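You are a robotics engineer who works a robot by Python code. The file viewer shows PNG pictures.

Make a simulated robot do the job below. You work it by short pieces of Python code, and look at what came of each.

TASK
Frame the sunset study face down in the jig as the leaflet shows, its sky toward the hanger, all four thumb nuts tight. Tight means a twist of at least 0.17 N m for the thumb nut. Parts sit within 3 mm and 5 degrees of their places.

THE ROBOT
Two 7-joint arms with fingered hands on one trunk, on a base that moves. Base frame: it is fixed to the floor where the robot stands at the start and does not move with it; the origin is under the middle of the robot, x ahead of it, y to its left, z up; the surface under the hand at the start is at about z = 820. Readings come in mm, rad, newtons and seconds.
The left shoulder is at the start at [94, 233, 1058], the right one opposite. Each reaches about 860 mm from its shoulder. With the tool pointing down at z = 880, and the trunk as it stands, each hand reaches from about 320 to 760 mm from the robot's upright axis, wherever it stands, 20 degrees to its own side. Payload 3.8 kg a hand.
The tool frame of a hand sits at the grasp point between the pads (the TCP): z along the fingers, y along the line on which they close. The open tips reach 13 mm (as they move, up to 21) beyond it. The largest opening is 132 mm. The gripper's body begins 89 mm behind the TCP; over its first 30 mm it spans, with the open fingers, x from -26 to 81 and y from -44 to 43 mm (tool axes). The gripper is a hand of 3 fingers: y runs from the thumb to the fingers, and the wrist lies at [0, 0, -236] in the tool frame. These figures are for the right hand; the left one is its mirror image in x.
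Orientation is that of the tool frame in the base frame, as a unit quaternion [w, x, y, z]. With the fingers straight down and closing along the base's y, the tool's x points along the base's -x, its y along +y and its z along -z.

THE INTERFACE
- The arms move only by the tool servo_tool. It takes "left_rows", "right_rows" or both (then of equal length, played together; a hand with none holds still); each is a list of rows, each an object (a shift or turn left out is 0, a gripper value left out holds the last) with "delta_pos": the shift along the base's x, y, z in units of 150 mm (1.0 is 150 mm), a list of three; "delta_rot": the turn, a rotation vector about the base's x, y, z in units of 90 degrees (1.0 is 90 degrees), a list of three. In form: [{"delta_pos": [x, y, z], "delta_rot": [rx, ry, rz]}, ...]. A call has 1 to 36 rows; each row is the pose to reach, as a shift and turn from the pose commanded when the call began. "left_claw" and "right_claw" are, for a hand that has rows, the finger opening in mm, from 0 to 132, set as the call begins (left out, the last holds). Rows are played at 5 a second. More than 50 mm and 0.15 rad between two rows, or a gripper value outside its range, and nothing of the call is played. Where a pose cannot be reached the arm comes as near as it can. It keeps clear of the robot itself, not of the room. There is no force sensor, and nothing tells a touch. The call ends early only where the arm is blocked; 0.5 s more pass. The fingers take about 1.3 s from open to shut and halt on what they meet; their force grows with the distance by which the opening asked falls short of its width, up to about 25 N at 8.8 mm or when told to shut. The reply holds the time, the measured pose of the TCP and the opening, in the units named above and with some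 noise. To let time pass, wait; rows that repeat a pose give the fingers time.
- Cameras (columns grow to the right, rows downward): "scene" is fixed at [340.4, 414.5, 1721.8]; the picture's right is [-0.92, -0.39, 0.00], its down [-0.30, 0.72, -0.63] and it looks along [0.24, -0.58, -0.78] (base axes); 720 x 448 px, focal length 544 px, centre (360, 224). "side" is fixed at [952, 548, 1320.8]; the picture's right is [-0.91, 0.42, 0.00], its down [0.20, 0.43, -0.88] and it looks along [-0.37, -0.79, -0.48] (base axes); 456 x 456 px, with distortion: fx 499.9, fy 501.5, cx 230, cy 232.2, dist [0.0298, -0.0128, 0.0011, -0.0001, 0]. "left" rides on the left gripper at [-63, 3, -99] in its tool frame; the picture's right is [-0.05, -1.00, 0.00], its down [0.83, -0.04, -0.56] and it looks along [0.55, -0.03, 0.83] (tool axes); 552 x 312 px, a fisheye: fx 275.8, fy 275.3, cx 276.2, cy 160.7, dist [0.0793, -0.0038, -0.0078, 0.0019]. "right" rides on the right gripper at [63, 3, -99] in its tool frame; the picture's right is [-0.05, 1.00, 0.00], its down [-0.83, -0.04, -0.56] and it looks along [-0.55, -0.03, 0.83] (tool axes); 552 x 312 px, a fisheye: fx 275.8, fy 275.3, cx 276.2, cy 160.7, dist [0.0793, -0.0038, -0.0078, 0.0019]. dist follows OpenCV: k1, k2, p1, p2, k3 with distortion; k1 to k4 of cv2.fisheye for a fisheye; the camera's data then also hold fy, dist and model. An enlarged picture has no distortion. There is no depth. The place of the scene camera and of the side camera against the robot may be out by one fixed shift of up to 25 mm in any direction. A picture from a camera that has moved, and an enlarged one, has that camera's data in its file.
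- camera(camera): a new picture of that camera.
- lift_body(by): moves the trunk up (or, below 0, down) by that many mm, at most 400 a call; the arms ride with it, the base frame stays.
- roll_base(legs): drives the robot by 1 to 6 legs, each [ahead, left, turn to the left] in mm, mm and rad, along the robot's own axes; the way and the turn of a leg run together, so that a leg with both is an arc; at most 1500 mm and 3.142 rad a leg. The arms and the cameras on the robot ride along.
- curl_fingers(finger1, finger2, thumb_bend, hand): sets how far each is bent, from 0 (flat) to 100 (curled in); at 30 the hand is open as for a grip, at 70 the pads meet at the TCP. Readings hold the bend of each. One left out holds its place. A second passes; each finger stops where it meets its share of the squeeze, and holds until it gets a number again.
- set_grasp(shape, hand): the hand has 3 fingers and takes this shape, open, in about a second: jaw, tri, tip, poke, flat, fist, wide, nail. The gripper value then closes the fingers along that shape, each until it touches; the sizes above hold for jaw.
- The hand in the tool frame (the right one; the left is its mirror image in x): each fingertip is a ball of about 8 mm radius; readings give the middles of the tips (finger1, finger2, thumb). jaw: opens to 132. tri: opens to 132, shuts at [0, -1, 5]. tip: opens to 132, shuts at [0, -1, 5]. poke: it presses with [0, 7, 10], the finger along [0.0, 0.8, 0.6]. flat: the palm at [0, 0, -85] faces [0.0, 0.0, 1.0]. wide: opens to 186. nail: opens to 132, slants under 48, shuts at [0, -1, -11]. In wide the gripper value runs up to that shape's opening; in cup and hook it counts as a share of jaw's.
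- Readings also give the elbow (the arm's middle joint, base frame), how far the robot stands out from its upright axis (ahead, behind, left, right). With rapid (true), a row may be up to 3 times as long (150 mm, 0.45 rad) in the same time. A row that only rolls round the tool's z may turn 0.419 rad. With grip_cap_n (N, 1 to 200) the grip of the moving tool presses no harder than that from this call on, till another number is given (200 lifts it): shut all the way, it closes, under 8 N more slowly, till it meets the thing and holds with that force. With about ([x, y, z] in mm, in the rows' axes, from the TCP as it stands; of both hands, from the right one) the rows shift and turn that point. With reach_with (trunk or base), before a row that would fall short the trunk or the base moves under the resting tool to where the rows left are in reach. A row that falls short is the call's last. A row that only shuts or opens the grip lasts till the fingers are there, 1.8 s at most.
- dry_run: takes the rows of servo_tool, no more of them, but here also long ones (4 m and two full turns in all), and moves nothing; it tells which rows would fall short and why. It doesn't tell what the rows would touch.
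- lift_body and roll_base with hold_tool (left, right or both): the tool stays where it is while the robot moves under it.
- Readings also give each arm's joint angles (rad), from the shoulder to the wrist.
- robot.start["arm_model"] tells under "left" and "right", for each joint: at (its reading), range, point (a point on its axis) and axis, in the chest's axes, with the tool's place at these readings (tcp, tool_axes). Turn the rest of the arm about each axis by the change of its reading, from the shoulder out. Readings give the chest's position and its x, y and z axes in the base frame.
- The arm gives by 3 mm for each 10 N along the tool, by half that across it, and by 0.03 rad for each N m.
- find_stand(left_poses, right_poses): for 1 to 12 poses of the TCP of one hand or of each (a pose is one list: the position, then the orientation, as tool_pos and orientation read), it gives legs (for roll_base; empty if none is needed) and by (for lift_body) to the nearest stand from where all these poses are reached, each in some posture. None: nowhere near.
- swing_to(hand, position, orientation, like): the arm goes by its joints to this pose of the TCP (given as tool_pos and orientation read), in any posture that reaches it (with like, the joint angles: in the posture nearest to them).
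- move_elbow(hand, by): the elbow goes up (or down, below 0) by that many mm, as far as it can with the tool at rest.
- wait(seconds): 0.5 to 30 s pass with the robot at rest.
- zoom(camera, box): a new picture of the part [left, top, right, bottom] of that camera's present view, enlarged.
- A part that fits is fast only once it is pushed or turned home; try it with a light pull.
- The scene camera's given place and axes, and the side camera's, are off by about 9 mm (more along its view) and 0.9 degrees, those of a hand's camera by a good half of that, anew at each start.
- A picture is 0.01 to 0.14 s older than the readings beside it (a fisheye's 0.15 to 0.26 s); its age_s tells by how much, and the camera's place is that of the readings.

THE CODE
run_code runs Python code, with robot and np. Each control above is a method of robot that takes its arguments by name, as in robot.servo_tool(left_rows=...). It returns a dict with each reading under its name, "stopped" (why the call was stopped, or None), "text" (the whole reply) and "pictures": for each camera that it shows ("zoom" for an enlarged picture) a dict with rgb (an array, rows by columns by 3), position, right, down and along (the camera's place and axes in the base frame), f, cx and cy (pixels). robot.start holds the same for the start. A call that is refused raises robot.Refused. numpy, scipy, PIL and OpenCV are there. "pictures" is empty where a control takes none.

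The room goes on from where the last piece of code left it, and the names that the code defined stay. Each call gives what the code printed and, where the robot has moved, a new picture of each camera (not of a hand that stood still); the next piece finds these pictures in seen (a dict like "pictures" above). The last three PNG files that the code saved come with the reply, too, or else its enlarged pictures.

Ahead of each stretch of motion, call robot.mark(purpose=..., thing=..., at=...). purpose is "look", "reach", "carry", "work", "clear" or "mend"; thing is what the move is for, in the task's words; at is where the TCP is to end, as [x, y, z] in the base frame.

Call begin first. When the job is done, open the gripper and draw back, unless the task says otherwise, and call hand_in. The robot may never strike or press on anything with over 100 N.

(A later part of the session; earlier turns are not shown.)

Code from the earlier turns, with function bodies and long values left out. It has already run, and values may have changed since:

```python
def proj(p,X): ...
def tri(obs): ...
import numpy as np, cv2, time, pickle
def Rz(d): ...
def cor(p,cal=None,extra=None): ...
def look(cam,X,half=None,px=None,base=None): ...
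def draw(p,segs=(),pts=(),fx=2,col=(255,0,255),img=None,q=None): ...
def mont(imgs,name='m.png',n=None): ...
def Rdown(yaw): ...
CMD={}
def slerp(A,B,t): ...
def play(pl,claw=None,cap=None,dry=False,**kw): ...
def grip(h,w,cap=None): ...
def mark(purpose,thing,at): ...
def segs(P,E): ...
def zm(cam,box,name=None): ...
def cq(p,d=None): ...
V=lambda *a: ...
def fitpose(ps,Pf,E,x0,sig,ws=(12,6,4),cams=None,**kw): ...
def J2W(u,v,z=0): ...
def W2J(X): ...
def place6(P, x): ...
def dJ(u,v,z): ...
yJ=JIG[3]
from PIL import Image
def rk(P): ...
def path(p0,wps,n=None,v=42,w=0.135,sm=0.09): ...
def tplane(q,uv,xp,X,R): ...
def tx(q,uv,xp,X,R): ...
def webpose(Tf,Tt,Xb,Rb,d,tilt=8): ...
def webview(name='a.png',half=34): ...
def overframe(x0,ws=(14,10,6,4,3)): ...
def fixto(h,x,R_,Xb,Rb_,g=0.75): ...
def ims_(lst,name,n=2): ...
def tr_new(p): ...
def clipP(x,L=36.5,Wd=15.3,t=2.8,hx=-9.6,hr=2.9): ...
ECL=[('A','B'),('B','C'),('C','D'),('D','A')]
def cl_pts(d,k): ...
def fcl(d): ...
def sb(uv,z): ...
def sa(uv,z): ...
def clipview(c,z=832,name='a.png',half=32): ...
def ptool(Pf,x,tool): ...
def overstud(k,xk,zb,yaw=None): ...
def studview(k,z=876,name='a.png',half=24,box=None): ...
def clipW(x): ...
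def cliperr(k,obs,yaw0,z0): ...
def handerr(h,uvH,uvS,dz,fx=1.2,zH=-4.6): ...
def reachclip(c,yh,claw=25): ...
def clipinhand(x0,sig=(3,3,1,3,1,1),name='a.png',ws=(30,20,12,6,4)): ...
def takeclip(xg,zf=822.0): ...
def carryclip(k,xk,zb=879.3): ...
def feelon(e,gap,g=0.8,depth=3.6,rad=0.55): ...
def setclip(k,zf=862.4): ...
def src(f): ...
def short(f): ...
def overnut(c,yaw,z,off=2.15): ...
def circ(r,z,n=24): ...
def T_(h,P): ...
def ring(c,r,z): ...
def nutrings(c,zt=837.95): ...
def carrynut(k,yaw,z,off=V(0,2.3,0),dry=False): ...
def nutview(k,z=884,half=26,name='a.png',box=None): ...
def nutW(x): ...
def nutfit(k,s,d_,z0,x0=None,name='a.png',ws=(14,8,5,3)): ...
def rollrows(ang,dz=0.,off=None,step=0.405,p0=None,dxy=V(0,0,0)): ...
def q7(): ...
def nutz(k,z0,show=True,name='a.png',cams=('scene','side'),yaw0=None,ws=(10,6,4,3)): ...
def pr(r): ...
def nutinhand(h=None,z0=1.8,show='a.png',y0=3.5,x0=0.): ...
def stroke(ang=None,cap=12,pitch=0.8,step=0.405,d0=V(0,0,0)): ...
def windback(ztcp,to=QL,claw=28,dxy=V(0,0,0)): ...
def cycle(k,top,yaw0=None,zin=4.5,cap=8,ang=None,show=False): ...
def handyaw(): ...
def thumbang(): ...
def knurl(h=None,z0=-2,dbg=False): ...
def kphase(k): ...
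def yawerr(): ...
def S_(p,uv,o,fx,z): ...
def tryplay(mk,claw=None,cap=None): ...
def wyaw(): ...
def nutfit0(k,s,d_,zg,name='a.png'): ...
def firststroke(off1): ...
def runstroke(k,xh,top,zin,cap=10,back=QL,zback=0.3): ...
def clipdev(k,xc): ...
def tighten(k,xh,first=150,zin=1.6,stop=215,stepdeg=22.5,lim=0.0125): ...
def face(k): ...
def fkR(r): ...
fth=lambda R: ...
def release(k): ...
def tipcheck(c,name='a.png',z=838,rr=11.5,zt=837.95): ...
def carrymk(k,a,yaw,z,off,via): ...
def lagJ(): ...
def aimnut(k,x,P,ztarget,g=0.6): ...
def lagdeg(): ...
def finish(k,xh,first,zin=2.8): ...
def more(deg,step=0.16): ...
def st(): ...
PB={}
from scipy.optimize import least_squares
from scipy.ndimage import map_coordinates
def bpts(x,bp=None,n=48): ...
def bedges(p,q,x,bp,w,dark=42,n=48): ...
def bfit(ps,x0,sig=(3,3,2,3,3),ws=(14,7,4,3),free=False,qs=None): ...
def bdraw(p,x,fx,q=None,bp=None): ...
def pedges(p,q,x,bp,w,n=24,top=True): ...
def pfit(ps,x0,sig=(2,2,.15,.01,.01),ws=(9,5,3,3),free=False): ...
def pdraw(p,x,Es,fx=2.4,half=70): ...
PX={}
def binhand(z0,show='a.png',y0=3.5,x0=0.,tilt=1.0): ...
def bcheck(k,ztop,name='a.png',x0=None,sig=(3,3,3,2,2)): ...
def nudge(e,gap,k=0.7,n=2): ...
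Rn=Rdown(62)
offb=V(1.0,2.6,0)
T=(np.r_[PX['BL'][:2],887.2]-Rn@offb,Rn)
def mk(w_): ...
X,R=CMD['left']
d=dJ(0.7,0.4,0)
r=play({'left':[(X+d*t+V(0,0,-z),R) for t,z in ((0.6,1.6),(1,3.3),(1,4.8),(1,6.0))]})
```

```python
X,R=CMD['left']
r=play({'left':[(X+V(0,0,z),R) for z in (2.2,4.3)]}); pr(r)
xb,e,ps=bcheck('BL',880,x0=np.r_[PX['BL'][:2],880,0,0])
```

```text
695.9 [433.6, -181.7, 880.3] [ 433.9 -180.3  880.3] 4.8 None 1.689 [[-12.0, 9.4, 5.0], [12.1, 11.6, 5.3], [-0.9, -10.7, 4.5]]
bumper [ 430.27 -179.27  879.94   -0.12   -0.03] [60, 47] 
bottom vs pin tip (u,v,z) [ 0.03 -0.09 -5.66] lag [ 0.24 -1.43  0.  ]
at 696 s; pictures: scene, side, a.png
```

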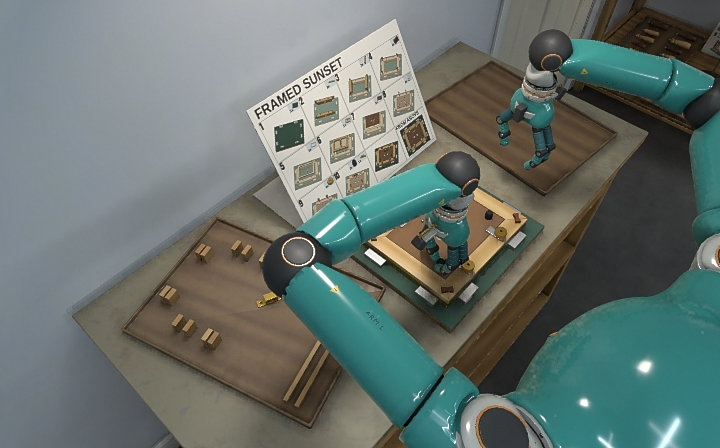

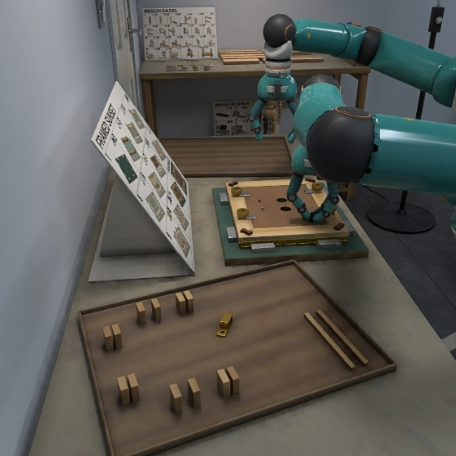

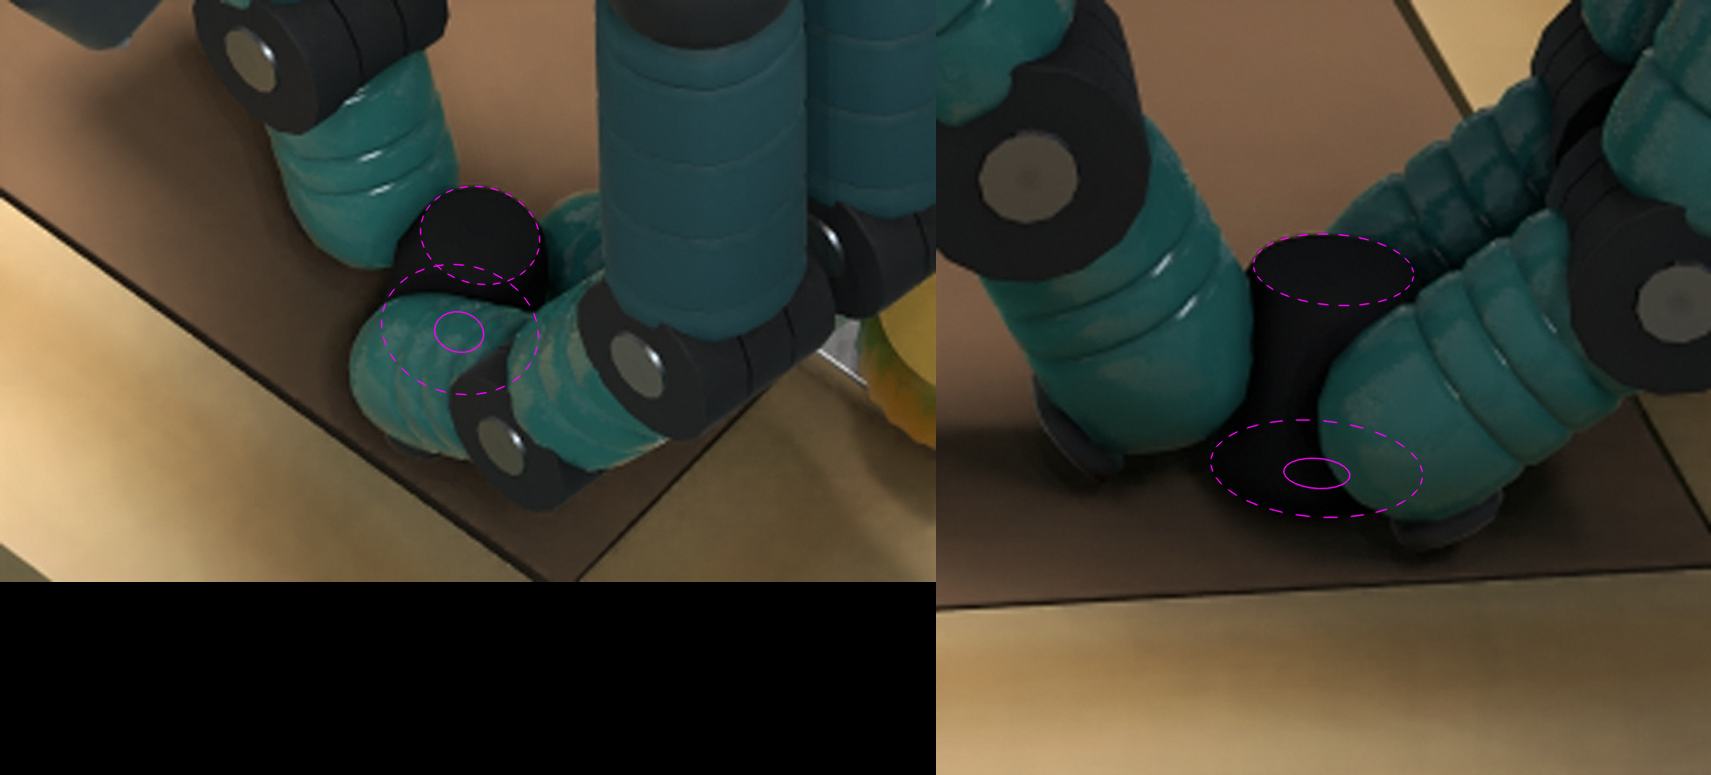

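```python
mark('clear','bumper',CMD['left'][0]+V(0,0,35))
r=grip('left',20,200); pr(r)
xb,e,ps=bcheck('BL',880,x0=np.r_[PX['BL'][:2],879.6,0,0])
s,d_=PB['h']; qs_,qd_=cq(s),cq(d_)
pairs={'hole1':((204,239),(800,330)),'br_a':((226,159),(775,221)),'br_b':((248,219),(858,238)),'br_c':((374,173),(906,143)),'br_d':((352,116),(823,130)),'fl_a':((153,226),(741,353)),'fl_b':((176,283),(831,368)),'fl_c':((463,179),(936,150))}
for k,(a,b) in pairs.items():
    print(k,tri([(qs_,np.array(a)/0.85),(qd_,(np.array(b)-(612,0))/1.0)]))
print(ECL)
```

```text
697.0 [432.8, -182.3, 881.0] [ 433.9 -180.3  880.3] 19.5 None 1.689 [[-12.2, 17.8, 5.0], [11.9, 19.0, 6.5], [0.4, -18.6, 3.9]]
bumper [ 430.19 -179.31  879.65   -0.11   -0.15] [70, 80] 
bottom vs pin tip (u,v,z) [-0.01 -0.13 -5.95] lag [-0.31 -2.27  0.7 ]
hole1 (array([722.34,  13.42, 827.9 ]), [0.031939398203274724, 0.03193939820321424])
br_a (array([721.52,   3.04, 841.08]), [0.008137618720950847, 0.008137618721032419])
br_b (array([711.76,  12.34, 840.97]), [0.16601553952694603, 0.16601553952684217])
br_c (array([695.19,  -5.16, 841.11]), [0.12981826896609303, 0.12981826896619253])
br_d (array([705.06, -14.67, 840.35]), [0.14260912154555838, 0.14260912154555624])
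fl_a (array([732.53,  14.51, 827.84]), [0.17062633102838792, 0.17062633102843155])
fl_b (array([722.13,  23.93, 828.54]), [0.15123114789243597, 0.15123114789255546])
fl_c (array([684.41, -16.74, 827.95]), [0.0036074402557427884, 0.003607440255899993])
[('A', 'B'), ('B', 'C'), ('C', 'D'), ('D', 'A')]
at 697 s; pictures: scene, left, side, a.png
```

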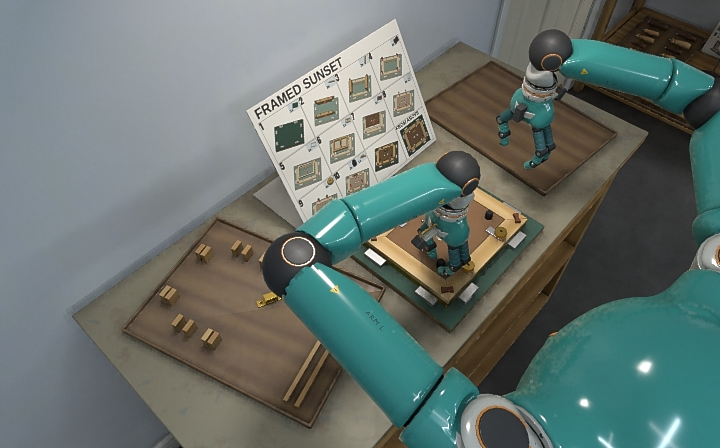

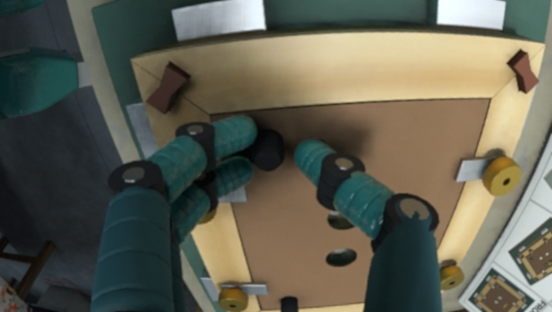

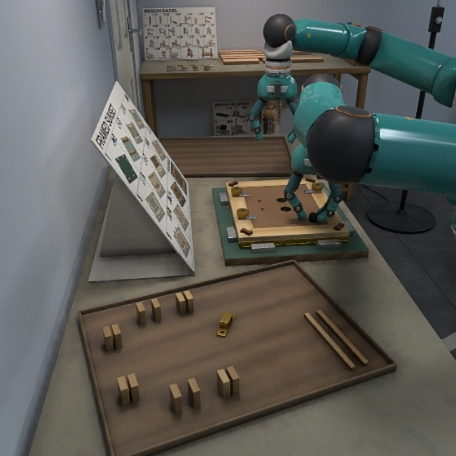

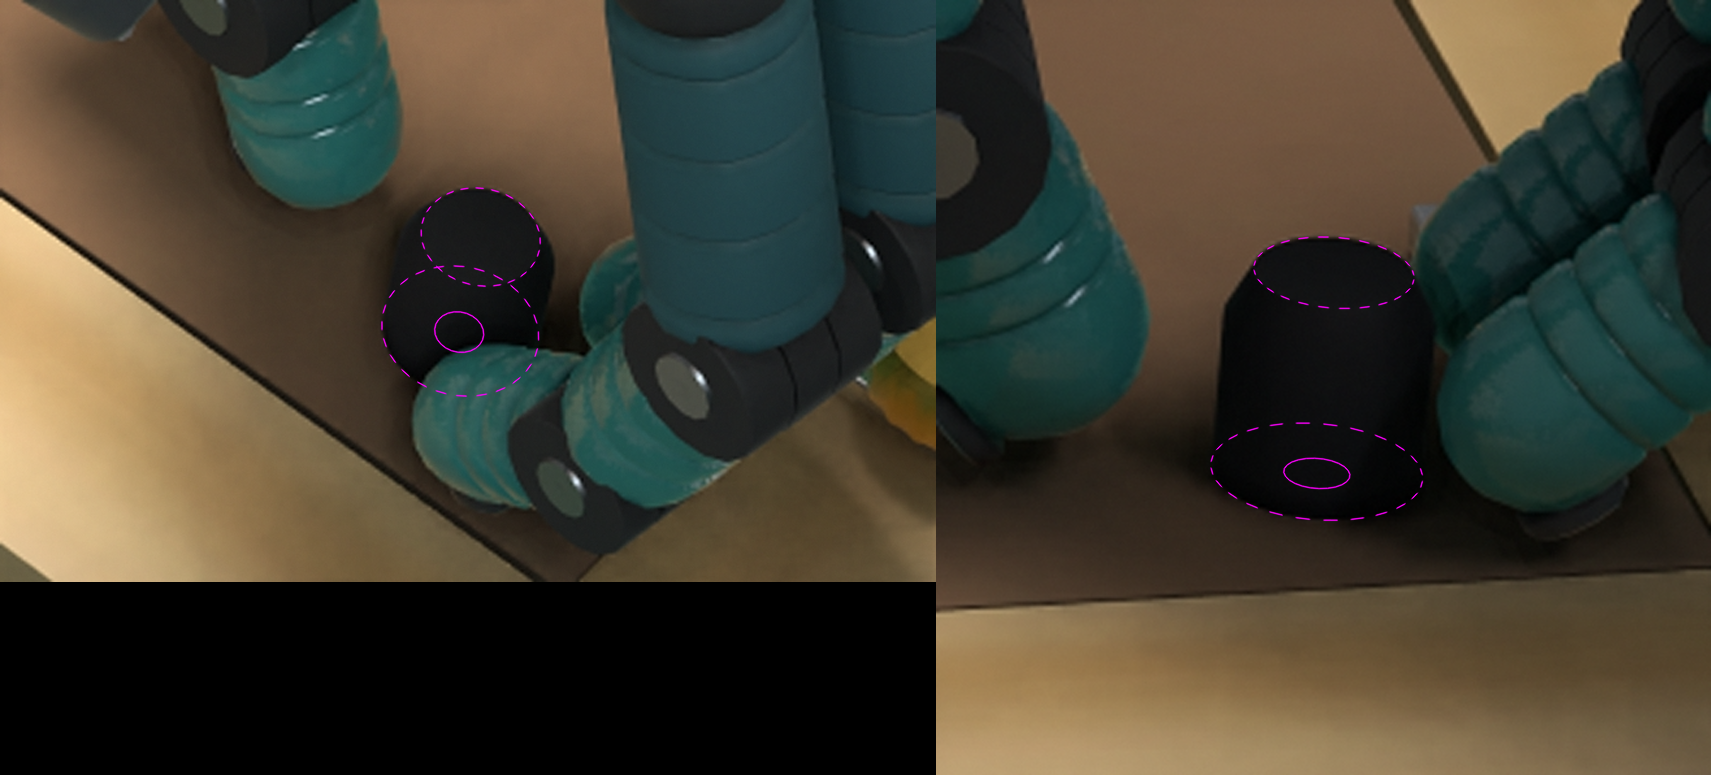

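```python
def hmodel(rh=3.0,W=7.0,Lb=12.0,L=28.0,H=17.0,t=4.0):
    M={};E=[]
    for nm,l,z in (('T',Lb,H),('F',L,t),('B',L,0),('P',Lb,t)):
        for i,(a,b) in enumerate(((1,1),(-1,1),(-1,-1),(1,-1))): M[nm+str(i)]=V(a*l,b*W,z)
    E+=[('T0','T1'),('T1','T2'),('T2','T3'),('T3','T0'),('F3','F0'),('F1','F2'),('F0','P0'),('F3','P3'),('F1','P1'),('F2','P2')]
    EH=[]
    for s_,nm in ((1,'a'),(-1,'b')):
        for j in range(12):
            an=j*np.pi/6; M[nm+str(j)]=V(20*s_+rh*np.cos(an),rh*np.sin(an),t); EH.append((nm+str(j),nm+str((j+1)%12)))
    return M,E,EH
HM,EHB,EHH=hmodel()
hangW=lambda x:place6(HM,x)
s=look('scene',V(708.3,-1.1,832),half=36); d_=look('side',V(708.3,-1.1,832),half=36)
x0=np.r_[W2J(V(708.35,-1.1,823.85)),46.9-yJ,0,0]
xH,Ms=fitpose([s,d_],hangW,EHB+EHH,x0,(1,1,.5,2,.1,.1),ws=(6,4,3),thr=1.5)
print(J2W(*xH[:3]),xH[3]+yJ)
mont([draw(p,segs(hangW(xH),EHB+EHH+[('B0','B1'),('B3','B0')]),fx=fx,q=cq(p)) for p,fx in ((s,1.5),(d_,1.7))],'a.png',2)
```

```text
fit [155.04 341.64 823.41  67.08   0.     0.01] sd [0.04 0.06 0.06 0.12 0.09 0.08] n [16, 15] med 1.04
[708.64  -1.63 823.41] 47.42888807174376
at 697 s; pictures: a.png
```

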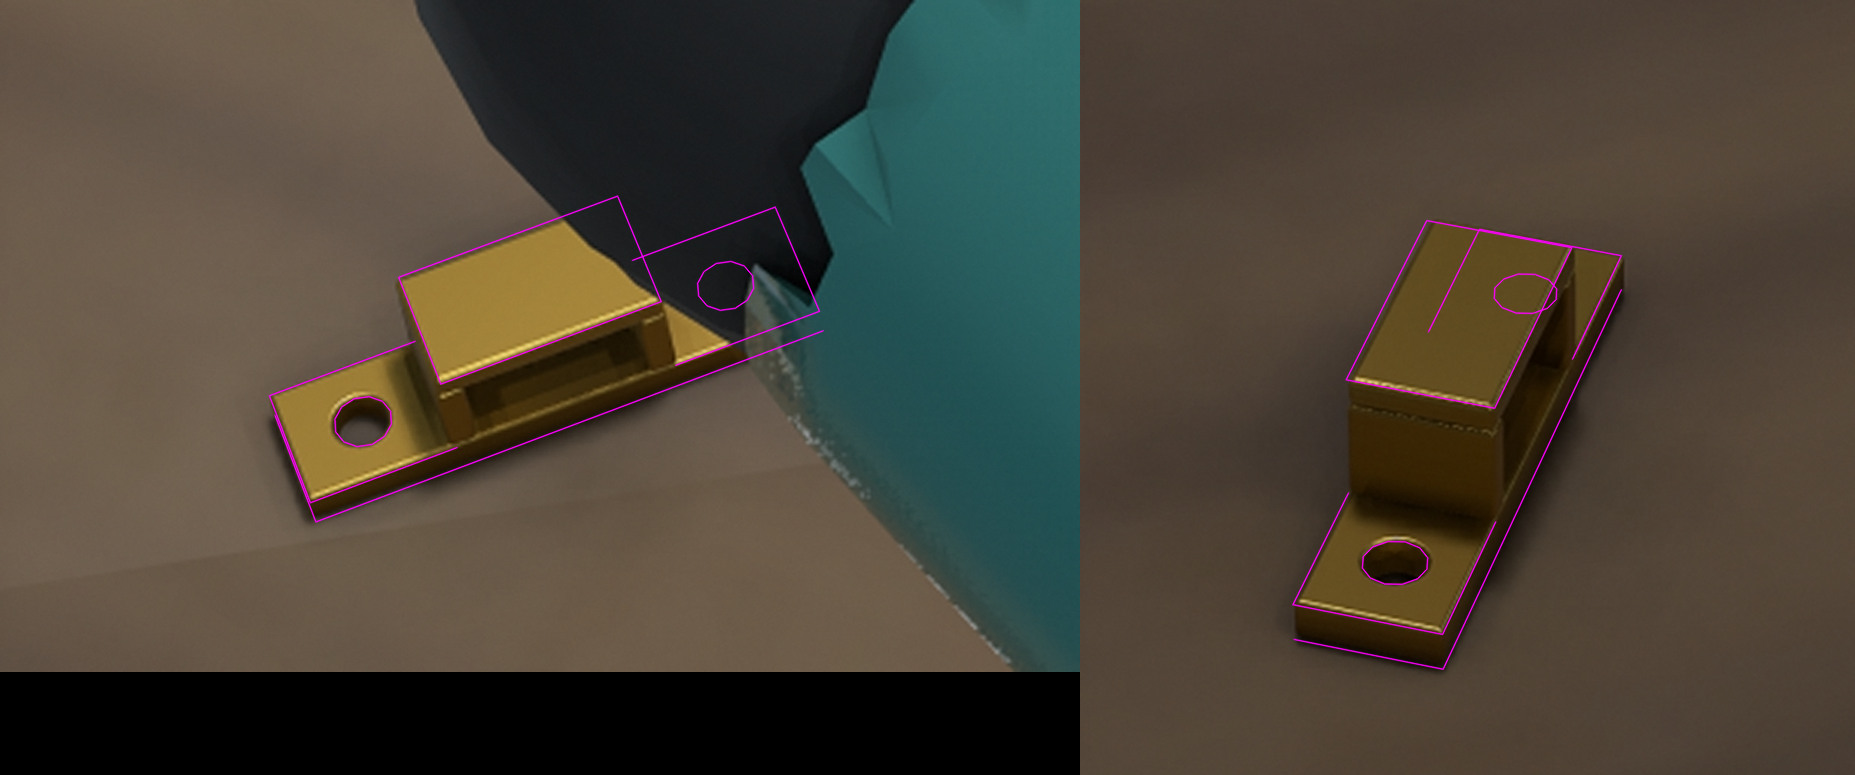

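```python
def gold(p):
    im=cv2.GaussianBlur(p['rgb'].astype(float),(0,0),0.9)
    return (im[...,0]-2.5*im[...,2])/(im.sum(2)+12)
BOXE=lambda a,b:[(a+str(i),a+str((i+1)%4)) for i in range(4)]+[(b+str(i),b+str((i+1)%4)) for i in range(4)]+[(a+str(i),b+str(i)) for i in range(4)]
EHALL=BOXE('T','P')+BOXE('F','B')
def hmeas(p,q,P,w,G=None):
    G=gold(p) if G is None else G
    K=list(P); uv=dict(zip(K,proj(q,np.array([P[k] for k in K]))))
    m=np.zeros(G.shape,np.uint8)
    for a,b in (('T','P'),('F','B')):
        pts=np.array([uv[n+str(i)] for n in (a,b) for i in range(4)])-0.5
        cv2.fillConvexPoly(m,cv2.convexHull(np.round(pts*16).astype(np.int32)),1,shift=4)
    out=[]; im=p['rgb'].astype(float)
    for a,b in EHALL:
        d=uv[b]-uv[a]; L=np.linalg.norm(d)
        if L<10: continue
        nn=np.array([d[1],-d[0]])/L; k=max(1,int((L-8)/7))
        for t in (4+(np.arange(k)+0.5)/k*(L-8))/L:
            c=uv[a]+d*t
            if c.min()<w+6 or c[0]>G.shape[1]-w-6 or c[1]>G.shape[0]-w-6: continue
            g_=lambda s:m[int(c[1]+s*nn[1]),int(c[0]+s*nn[0])]
            if g_(-2.5) and not g_(2.5) and not g_(5): n_=nn
            elif g_(2.5) and not g_(-2.5) and not g_(-5): n_=-nn
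            else: continue
            s=np.arange(-w-3,w+3.01,0.25); pts=c+s[:,None]*n_
            v=map_coordinates(G,[pts[:,1]-0.5,pts[:,0]-0.5],order=1); g=-np.gradient(v,s)
            ok=np.zeros(len(s),bool); ok[12:-12]=(v[:-24]>0.02)&(v[24:]<-0.02)
            g=g*ok; i=int(np.argmax(g))
            if g[i]<0.02: continue
            col=np.array([map_coordinates(im[...,j],[pts[:,1]-0.5,pts[:,0]-0.5],order=1) for j in range(3)])
            ci,co=col[:,i-10],col[:,i+10]
            if co[1]>co[0]*1.15: continue   # a finger in front or behind: not trusted
            dd=co-ci
            if np.linalg.norm(dd)<10: continue
            al=(dd@(col-ci[:,None]))/(dd@dd); s0=s[i+10]-np.clip(al[i-10:i+11],0,1).mean()*(s[i+10]-s[i-10])
            out.append((a,b,t,c+s0*n_,n_))
    return out
def hfit(ps,x0,sig=(3,3,3,4,2,2),ws=(20,12,6,4,3),qs=None,Pf=None):
    Pf=Pf or hangW
    qs=qs or [cq(p) for p in ps]; x=np.array(x0,float); x0=x.copy(); Gs=[gold(p) for p in ps]; K=[k for k in HM if k[0] in 'TPFB']
    for w in ws:
        P=Pf(x); Es=[hmeas(p,q,{k:P[k] for k in K},w,G) for p,q,G in zip(ps,qs,Gs)]
        def f(y):
            P=Pf(y); A=np.array([P[k] for k in K]); r=[]
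            for q,E in zip(qs,Es):
                uv=dict(zip(K,proj(q,A))); r+=[(uv[a]*(1-t)+uv[b]*t-m)@nn for a,b,t,m,nn in E]
            return np.r_[np.array(r)/(0.7 if w<6 else 2.5),(y-x0)/np.array(sig)]
        so=least_squares(f,x,loss='cauchy'); x=so.x
    sd=np.sqrt(np.diag(np.linalg.inv(so.jac.T@so.jac)))
    print('hanger',np.round(x,2),'sd',np.round(sd,2),[len(E) for E in Es],'med',round(float(np.median(np.abs(so.fun[:-6]))*0.7),2))
    return x,Es
def hdraw(p,x,E,fx,q=None,Pf=None,extra=[]):
    im=draw(p,segs((Pf or hangW)(x),[('T0','T1'),('T1','T2'),('T2','T3'),('T3','T0'),('F3','F0'),('F1','F2')]+EHH)+extra,fx=fx,q=q or cq(p))
    arr=np.array(im)
    for e_ in E: cv2.circle(arr,tuple(int(v) for v in np.round(e_[3]*fx)),1,(0,255,0),-1)
    return arr if isinstance(im,np.ndarray) else Image.fromarray(arr)
xH,Es=hfit(PB['h'],xH,sig=(1,1,1,2,.3,.3),ws=(8,5,3,3))
print(J2W(*xH[:3]),xH[3]+yJ)
mont([hdraw(p,xH,E,fx) for p,E,fx in zip(PB['h'],Es,(1.5,1.7))],'b.png',2)
X,R=CMD['left']
Rn=Rdown(xH[3]+yJ); cH=J2W(*xH[:3])
T=(V(cH[0],cH[1],844.5)+Rn@V(0.6,0.6,0),Rn)
mark('reach','hanger',T[0]-V(0,0,2))
def mk(w_):
    S=(X+V(0,0,12),R)
    wp=[(X+dJ(3,6,38),R),(T[0]+V(-34,-22,58),T[1]),(T[0]+V(0,0,30),T[1]),(T[0]+V(0,0,6),T[1])]
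    rows=path(S,wp); return [(X+V(0,0,4),R),S]+path(S,wp,n=len(rows)+1)+[(T[0]+V(0,0,2),T[1]),T]
r=tryplay(mk,26); pr(r)
s,d_,tw=tipcheck(cH,'a.png',z=836,rr=1,zt=840.8)
```

```text
hanger [154.8  341.81 823.59  67.11  -1.24  -0.17] sd [0.04 0.05 0.06 0.11 0.2  0.1 ] [141, 85] med 0.96
[708.47  -1.39 823.59] 47.45168195414431
rows 17 w 0.3
700.7 [707.9, -2.2, 844.9] [707.6  -1.4 844.5] 24.7 None 0.536 [[-11.6, 20.8, 4.8], [12.4, 19.8, 5.8], [-0.7, -22.1, 3.9]]
[[700.4  20.4 840.1]
 [684.9   2.  839.2]
 [724.7 -16.6 841. ]]
at 701 s; pictures: scene, left, side, b.png, a.png
```

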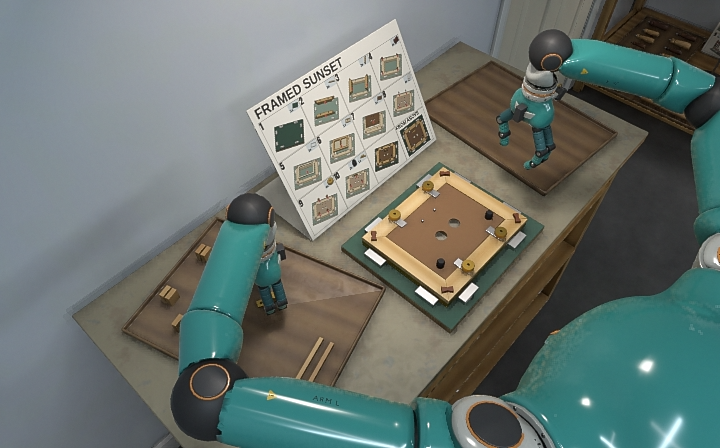

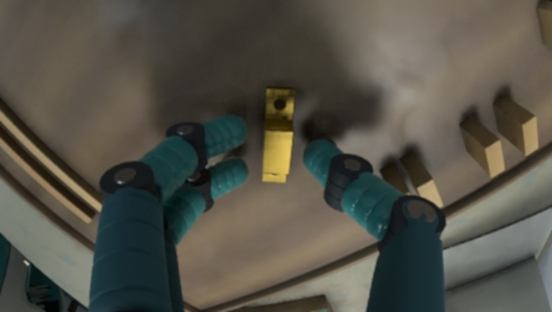

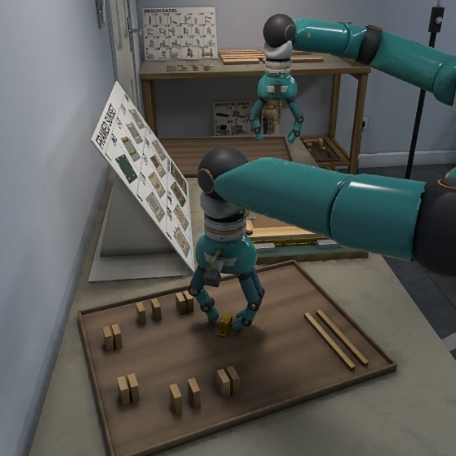

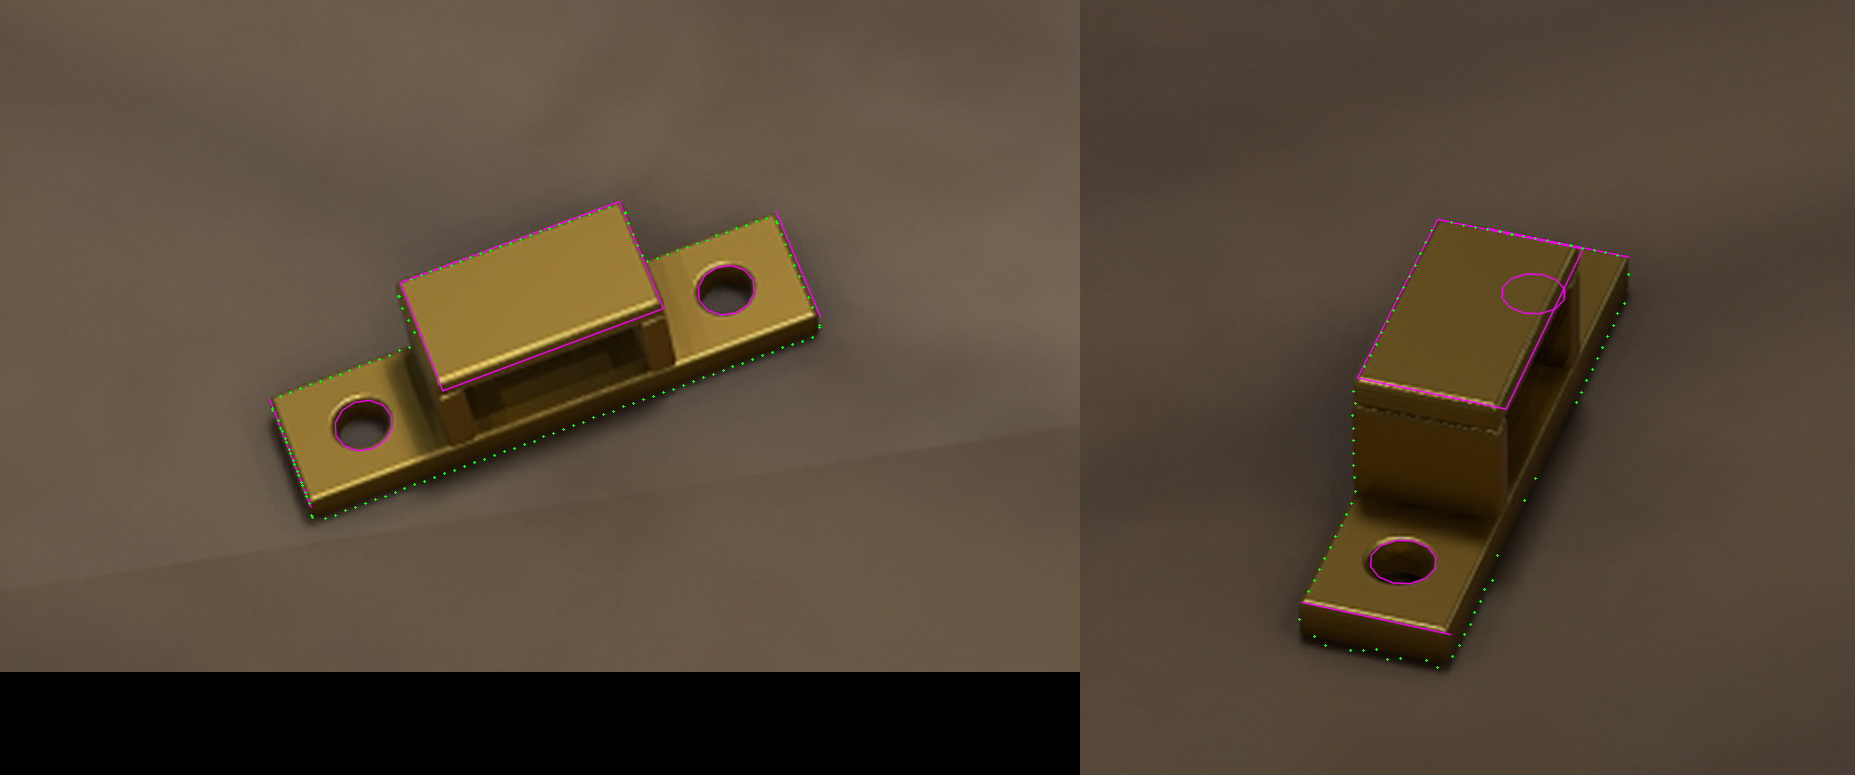

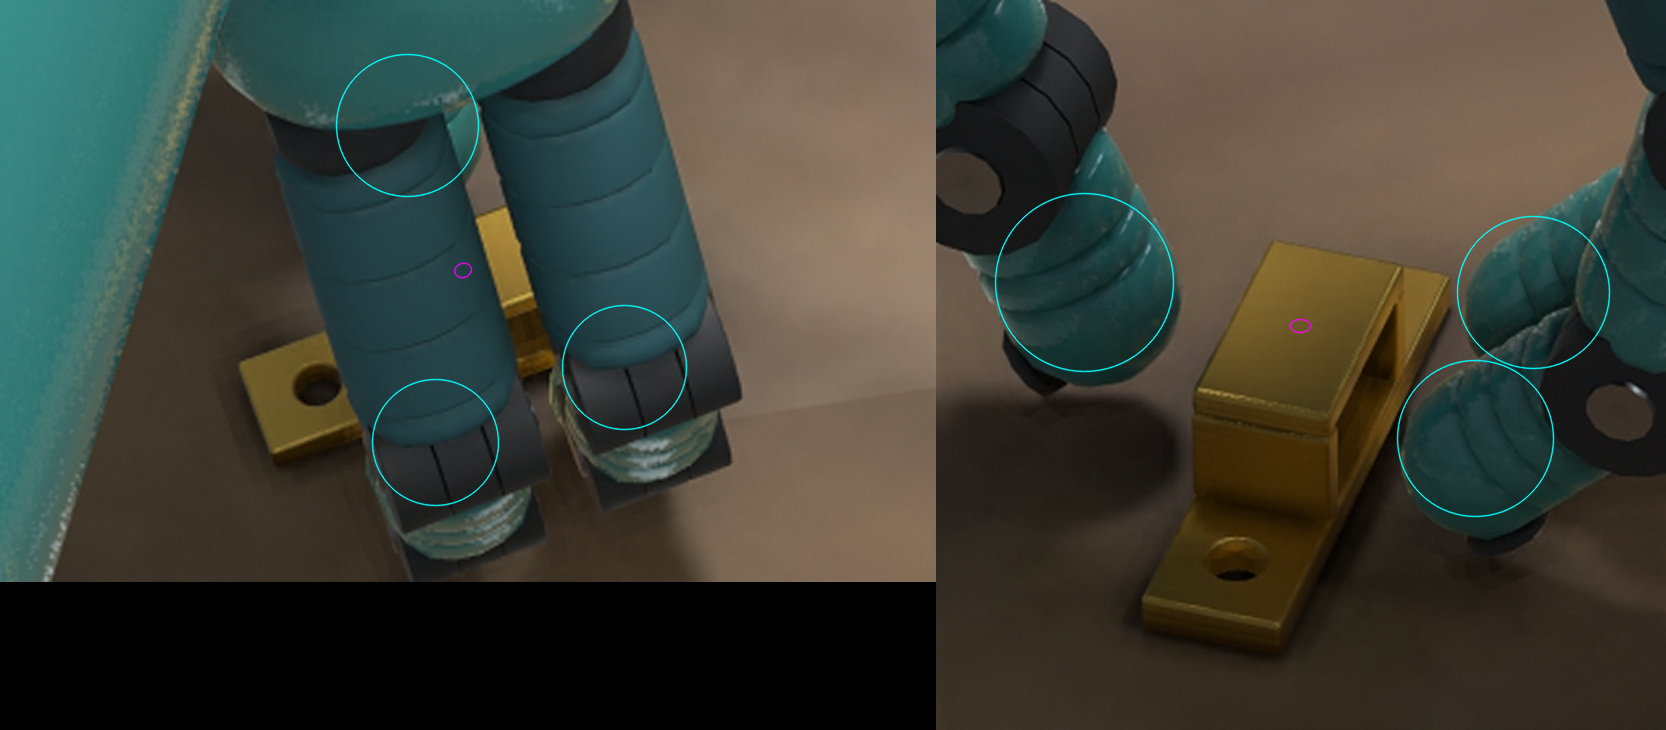

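```python
HM,EHB,EHH=hmodel(W=6.84,Lb=11.85,L=27.84,H=16.84,t=3.84)
for i in range(4): HM['B%d'%i][2]=0.16
for k in HM:
    if k[0] in 'ab': HM[k][2]=4.0
xH,Es=hfit(PB['h'],np.r_[xH[:4],0,0],sig=(1,1,1,2,.3,.3),ws=(5,3,3)); print(J2W(*xH[:3]),xH[3]+yJ)
def hinhand(z0=3.0,y0=1.8,x0=0.5,show='a.png',tilt=0.3):
    h=zm('left',[200,55,360,215]); q=cor(h); Xt,Rt=h['tool']
    yaw=np.degrees(np.arctan2(-Rt[1,0],-Rt[0,0]))-yJ
    xx=np.r_[W2J(Xt+Rt@V(x0,y0,z0+17)),yaw,0,0]
    x,Es=hfit([h],xx,sig=(3,3,2,4,tilt,tilt),qs=[q],ws=(24,14,7,4,3))
    P=hangW(x); top=(P['T0']+P['T2'])/2+V(0,0,0.16)
    xt=Rt.T@(top-Xt); print('top in hand',np.round(xt,2),'yaw rel',round(x[3]-yaw,2),'tilt',np.round(x[4:],2))
    if show: mont([hdraw(h,x,Es[0],1.4,q=q)],show,1)
    return xt,x[3]-yaw,x
xt,dy,_=hinhand()
for k in ('HL','HR'):
    ps=[look('scene',PX[k][:3],half=14)]
    x,bp,Es=pfit(ps,np.r_[PX[k][:2],868.55,0,0],sig=(2,2,.03,.01,.01)); PX[k]=x
print(lagJ())
```

```text
hanger [154.93 341.87 823.59  66.41  -0.57   0.58] sd [0.03 0.05 0.06 0.09 0.19 0.1 ] [146, 79] med 0.68
[708.61  -1.38 823.59] 46.75320994664232
hanger [153.55 340.05 824.25  66.46   0.67  -0.01] sd [0.07 0.12 0.35 0.11 0.19 0.3 ] [103] med 0.35
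top in hand [0.33 0.97 3.82] yaw rel -0.73 tilt [ 0.67 -0.01]
pin [ 45.82  18.88 868.55] [36] 
pin [ 45.96 -21.23 868.55] [36] 
[ 0.52 -0.64  0.4 ]
at 701 s; pictures: a.png
```

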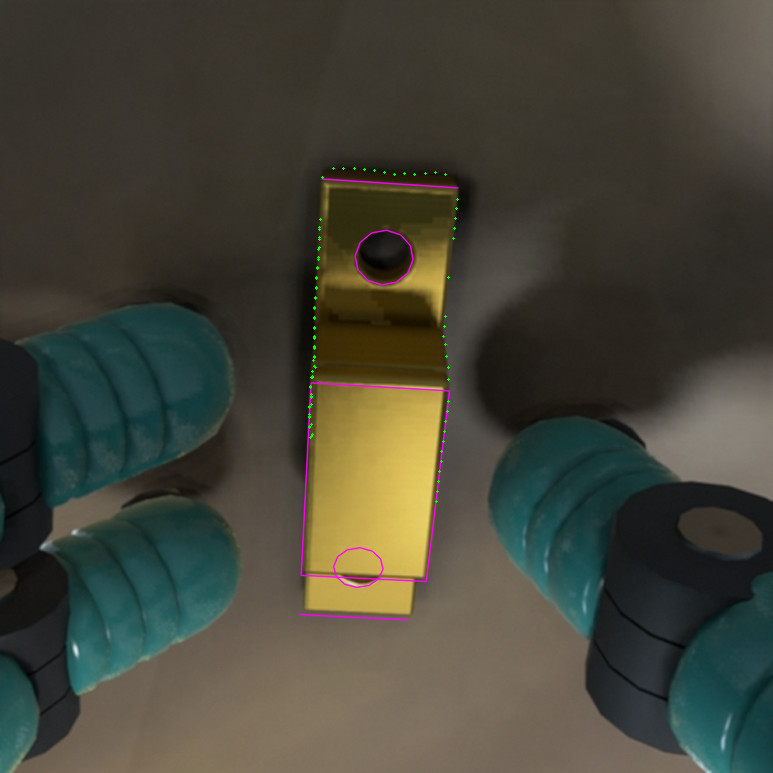

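```python
X,R=CMD['left']
X1=X+R@V(-0.4,-0.6,0)+V(0,0,-1.9); R1=Rz(-0.7)@R
r=play({'left':[(X1,R1),(X1,R1)]},{'left':0},cap=14); pr(r)
xt,dy,_=hinhand(z0=2,show='b.png',tilt=1)
s=look('scene',V(708.3,-1.1,832),half=36); d_=look('side',V(708.3,-1.1,832),half=36)
x,Es=hfit([s,d_],xH,sig=(2,2,1,3,2,2),ws=(10,6,4,3))
mont([hdraw(p,x,E,fx) for p,E,fx in zip((s,d_),Es,(1.4,1.7))],'a.png',2)
```

```text
701.5 [707.9, -3.5, 842.8] [708.3  -1.5 842.6] 4.4 None 0.524 [[-11.5, 13.7, 6.2], [12.0, 12.1, 8.0], [-0.1, -14.5, 5.4]]
hanger [152.2  340.   828.97  66.88   2.08   2.43] sd [0.07 0.15 0.5  0.12 0.25 1.65] [86] med 0.31
top in hand [-0.2   2.15 -2.47] yaw rel 0.35 tilt [2.08 2.43]
hanger [154.9  341.93 824.06  67.66   0.85   0.22] sd [0.12 0.07 0.06 0.3  0.52 0.15] [39, 43] med 0.38
at 701 s; pictures: scene, left, side, b.png, a.png
```

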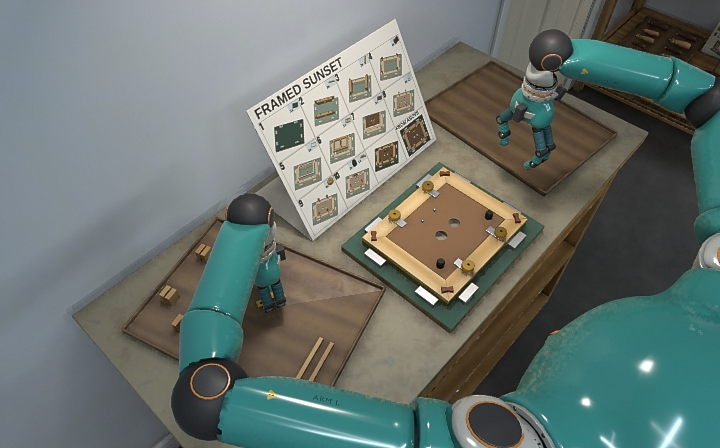

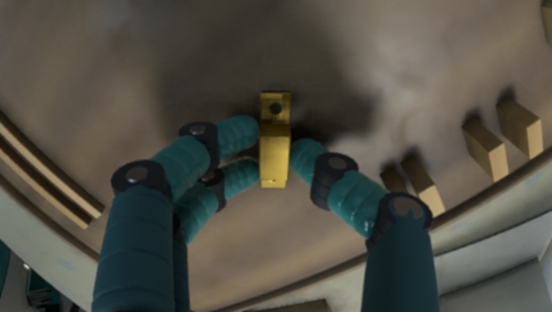

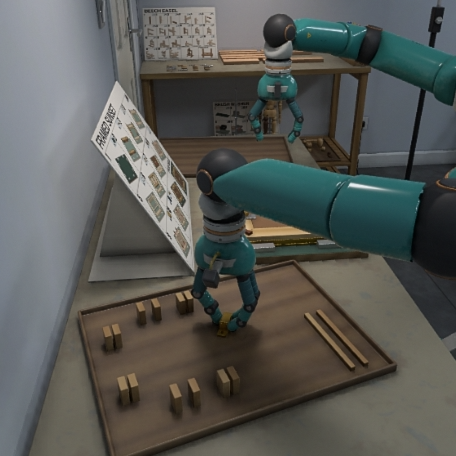

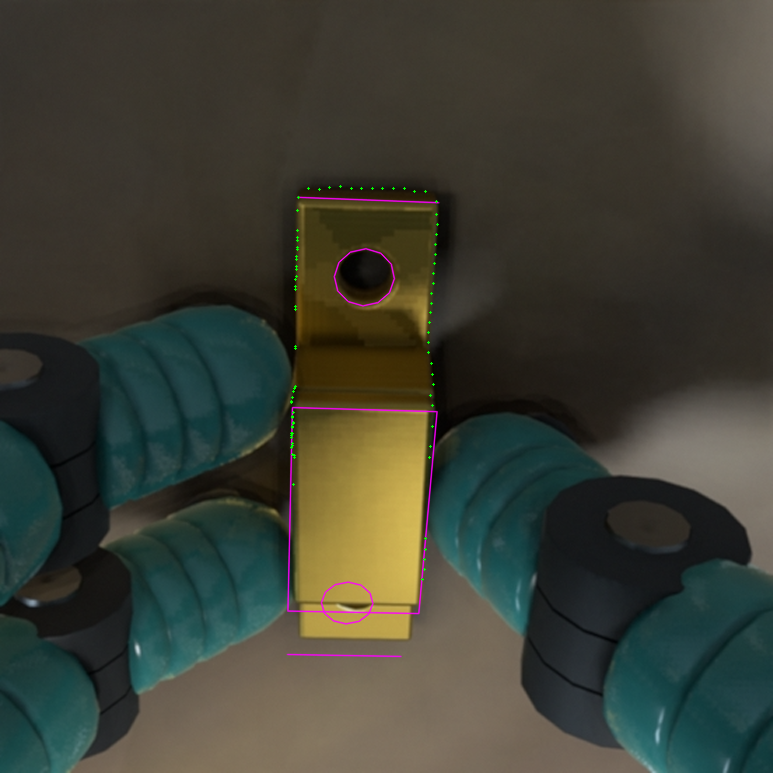

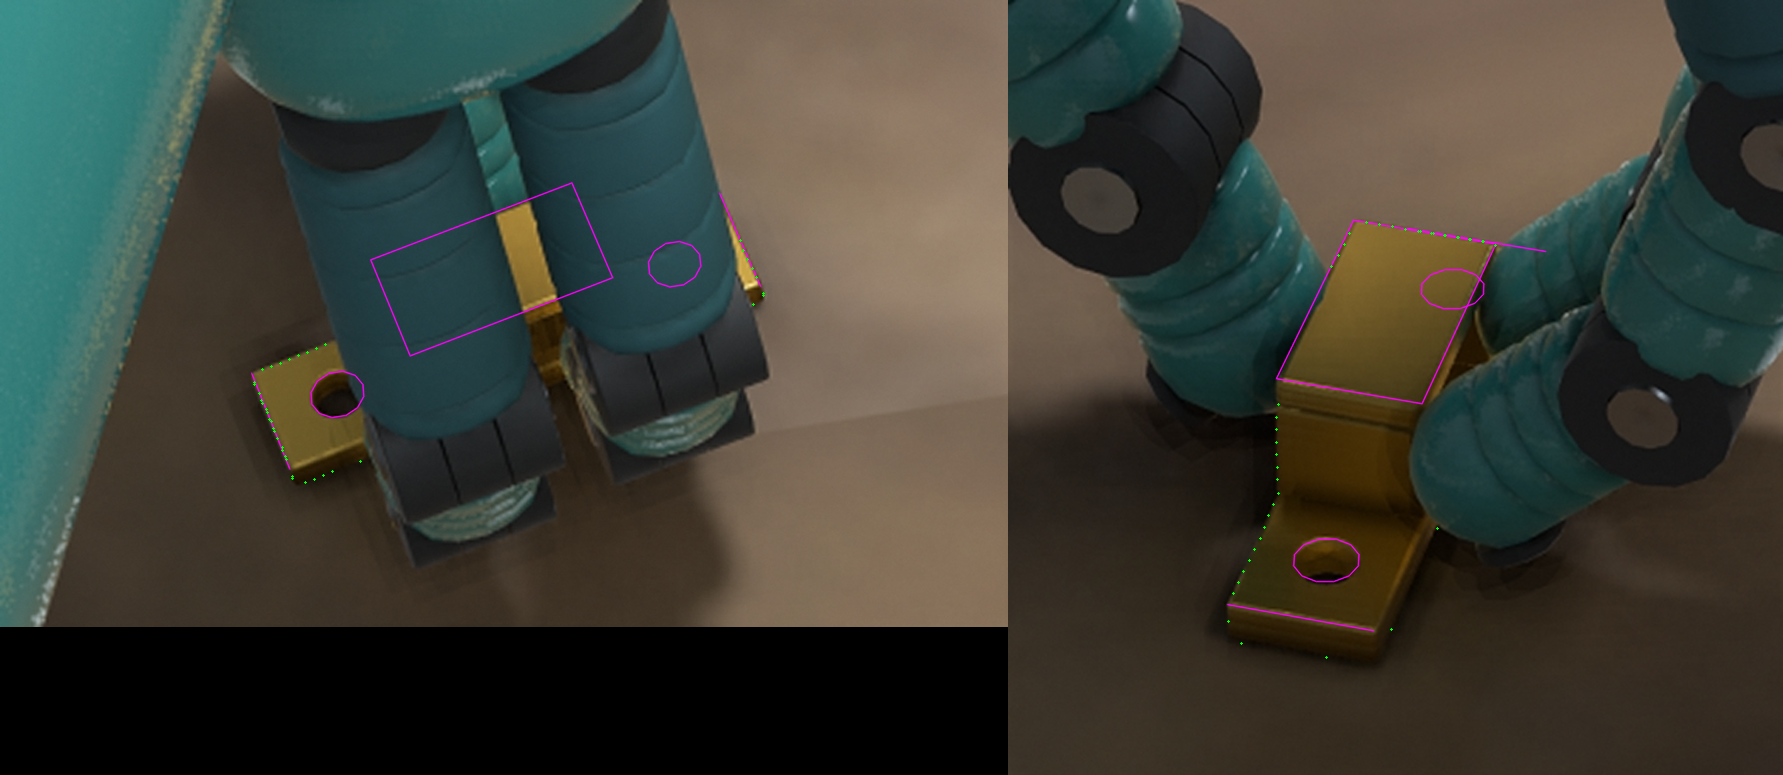

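```python
def gold(p):
    im=cv2.GaussianBlur(p['rgb'].astype(float),(0,0),0.9)
    return 2.5*((im[...,1]-im[...,2])/(im.sum(2)+8)-0.14)
xt,dy,_=hinhand(z0=2,show='b.png',tilt=1)
pa,pb=W2J(PX['HL'][:3]),W2J(PX['HR'][:3]); cP=(pa+pb)/2; yP=np.degrees(np.arctan2(*(pa-pb)[1::-1])); print(cP,yP)
X,R=CMD['left']
Rn=Rdown(yP+yJ-0.8); offh=V(-0.3,-0.3,0)
T=(J2W(cP[0],cP[1],891)-Rn@offh,Rn)
mark('carry','hanger',T[0]+V(0,0,-9))
def mk(w_):
    S=(X+V(0,0,12),R)
    wp=[(X+V(-4,-3,48),R),(J2W(48,150,922),slerp(R,Rn,0.7)),(T[0]+dJ(0,35,0)+V(0,0,26),Rn),(T[0]+V(0,0,12),Rn),(T[0]+V(0,0,2),Rn)]
    rows=path(S,wp); return [(X+V(0,0,0.5),R),(X+V(0,0,4.5),R),S]+path(S,wp,n=len(rows)+1)+[T]
print(W2J(X))
r=tryplay(mk); pr(r)
def hcheck(x0,name='a.png',sig=(3,3,3,3,2,2),ws=(24,14,7,4,3)):
    c=J2W(cP[0],cP[1],x0[2]+5)
    s=look('scene',c,half=38); d_=look('side',c,half=32)
    x,Es=hfit([s,d_],x0,sig=sig,ws=ws)
    HB_={'a':V(20,0,0),'b':V(-20,0,0)}; hb=place6(HB_,x)
    ea=W2J(hb['a'])-W2J(PX['HL'][:3]); eb=W2J(hb['b'])-W2J(PX['HR'][:3])
    print('left hole',np.round(ea,2),'right hole',np.round(eb,2),'lag',lagJ())
    ex=ring(PX['HL'][:3],2.5,862.55)+ring(PX['HR'][:3],2.5,862.55)
    mont([hdraw(p,x,E,fx,extra=ex) for p,E,fx in zip((s,d_),Es,(1.4,1.8))],name,2)
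    return x,(ea+eb)/2,(s,d_)
xh_,e,ps=hcheck(np.r_[cP[:2],872,yP,0,0])
```

```text
hanger [152.85 340.06 827.88  68.14   0.47  -2.12] sd [0.07 0.19 0.36 0.1  0.25 0.33] [105] med 0.77
top in hand [ 0.82  2.03 -1.39] yaw rel 1.61 tilt [ 0.47 -2.12]
[ 45.89  -1.18 868.55] 90.18986347669201
[154.72 341.63 842.6 ]
rows 17 w 0.3
705.3 [489.0, -289.3, 893.4] [ 490.2 -287.9  891. ] 8.1 None 1.491 [[-11.8, 13.7, 5.2], [12.2, 11.9, 6.0], [0.1, -11.6, 4.7]]
hanger [ 47.74  -1.03 876.18  91.83 -12.28  -0.47] sd [0.04 0.06 0.06 0.1  0.31 0.09] [58, 36] med 0.3
left hole [1.25 0.07 7.79] right hole [2.44 0.21 7.46] lag [-0.63 -1.67  2.4 ]
at 705 s; pictures: scene, left, side, b.png, a.png
```

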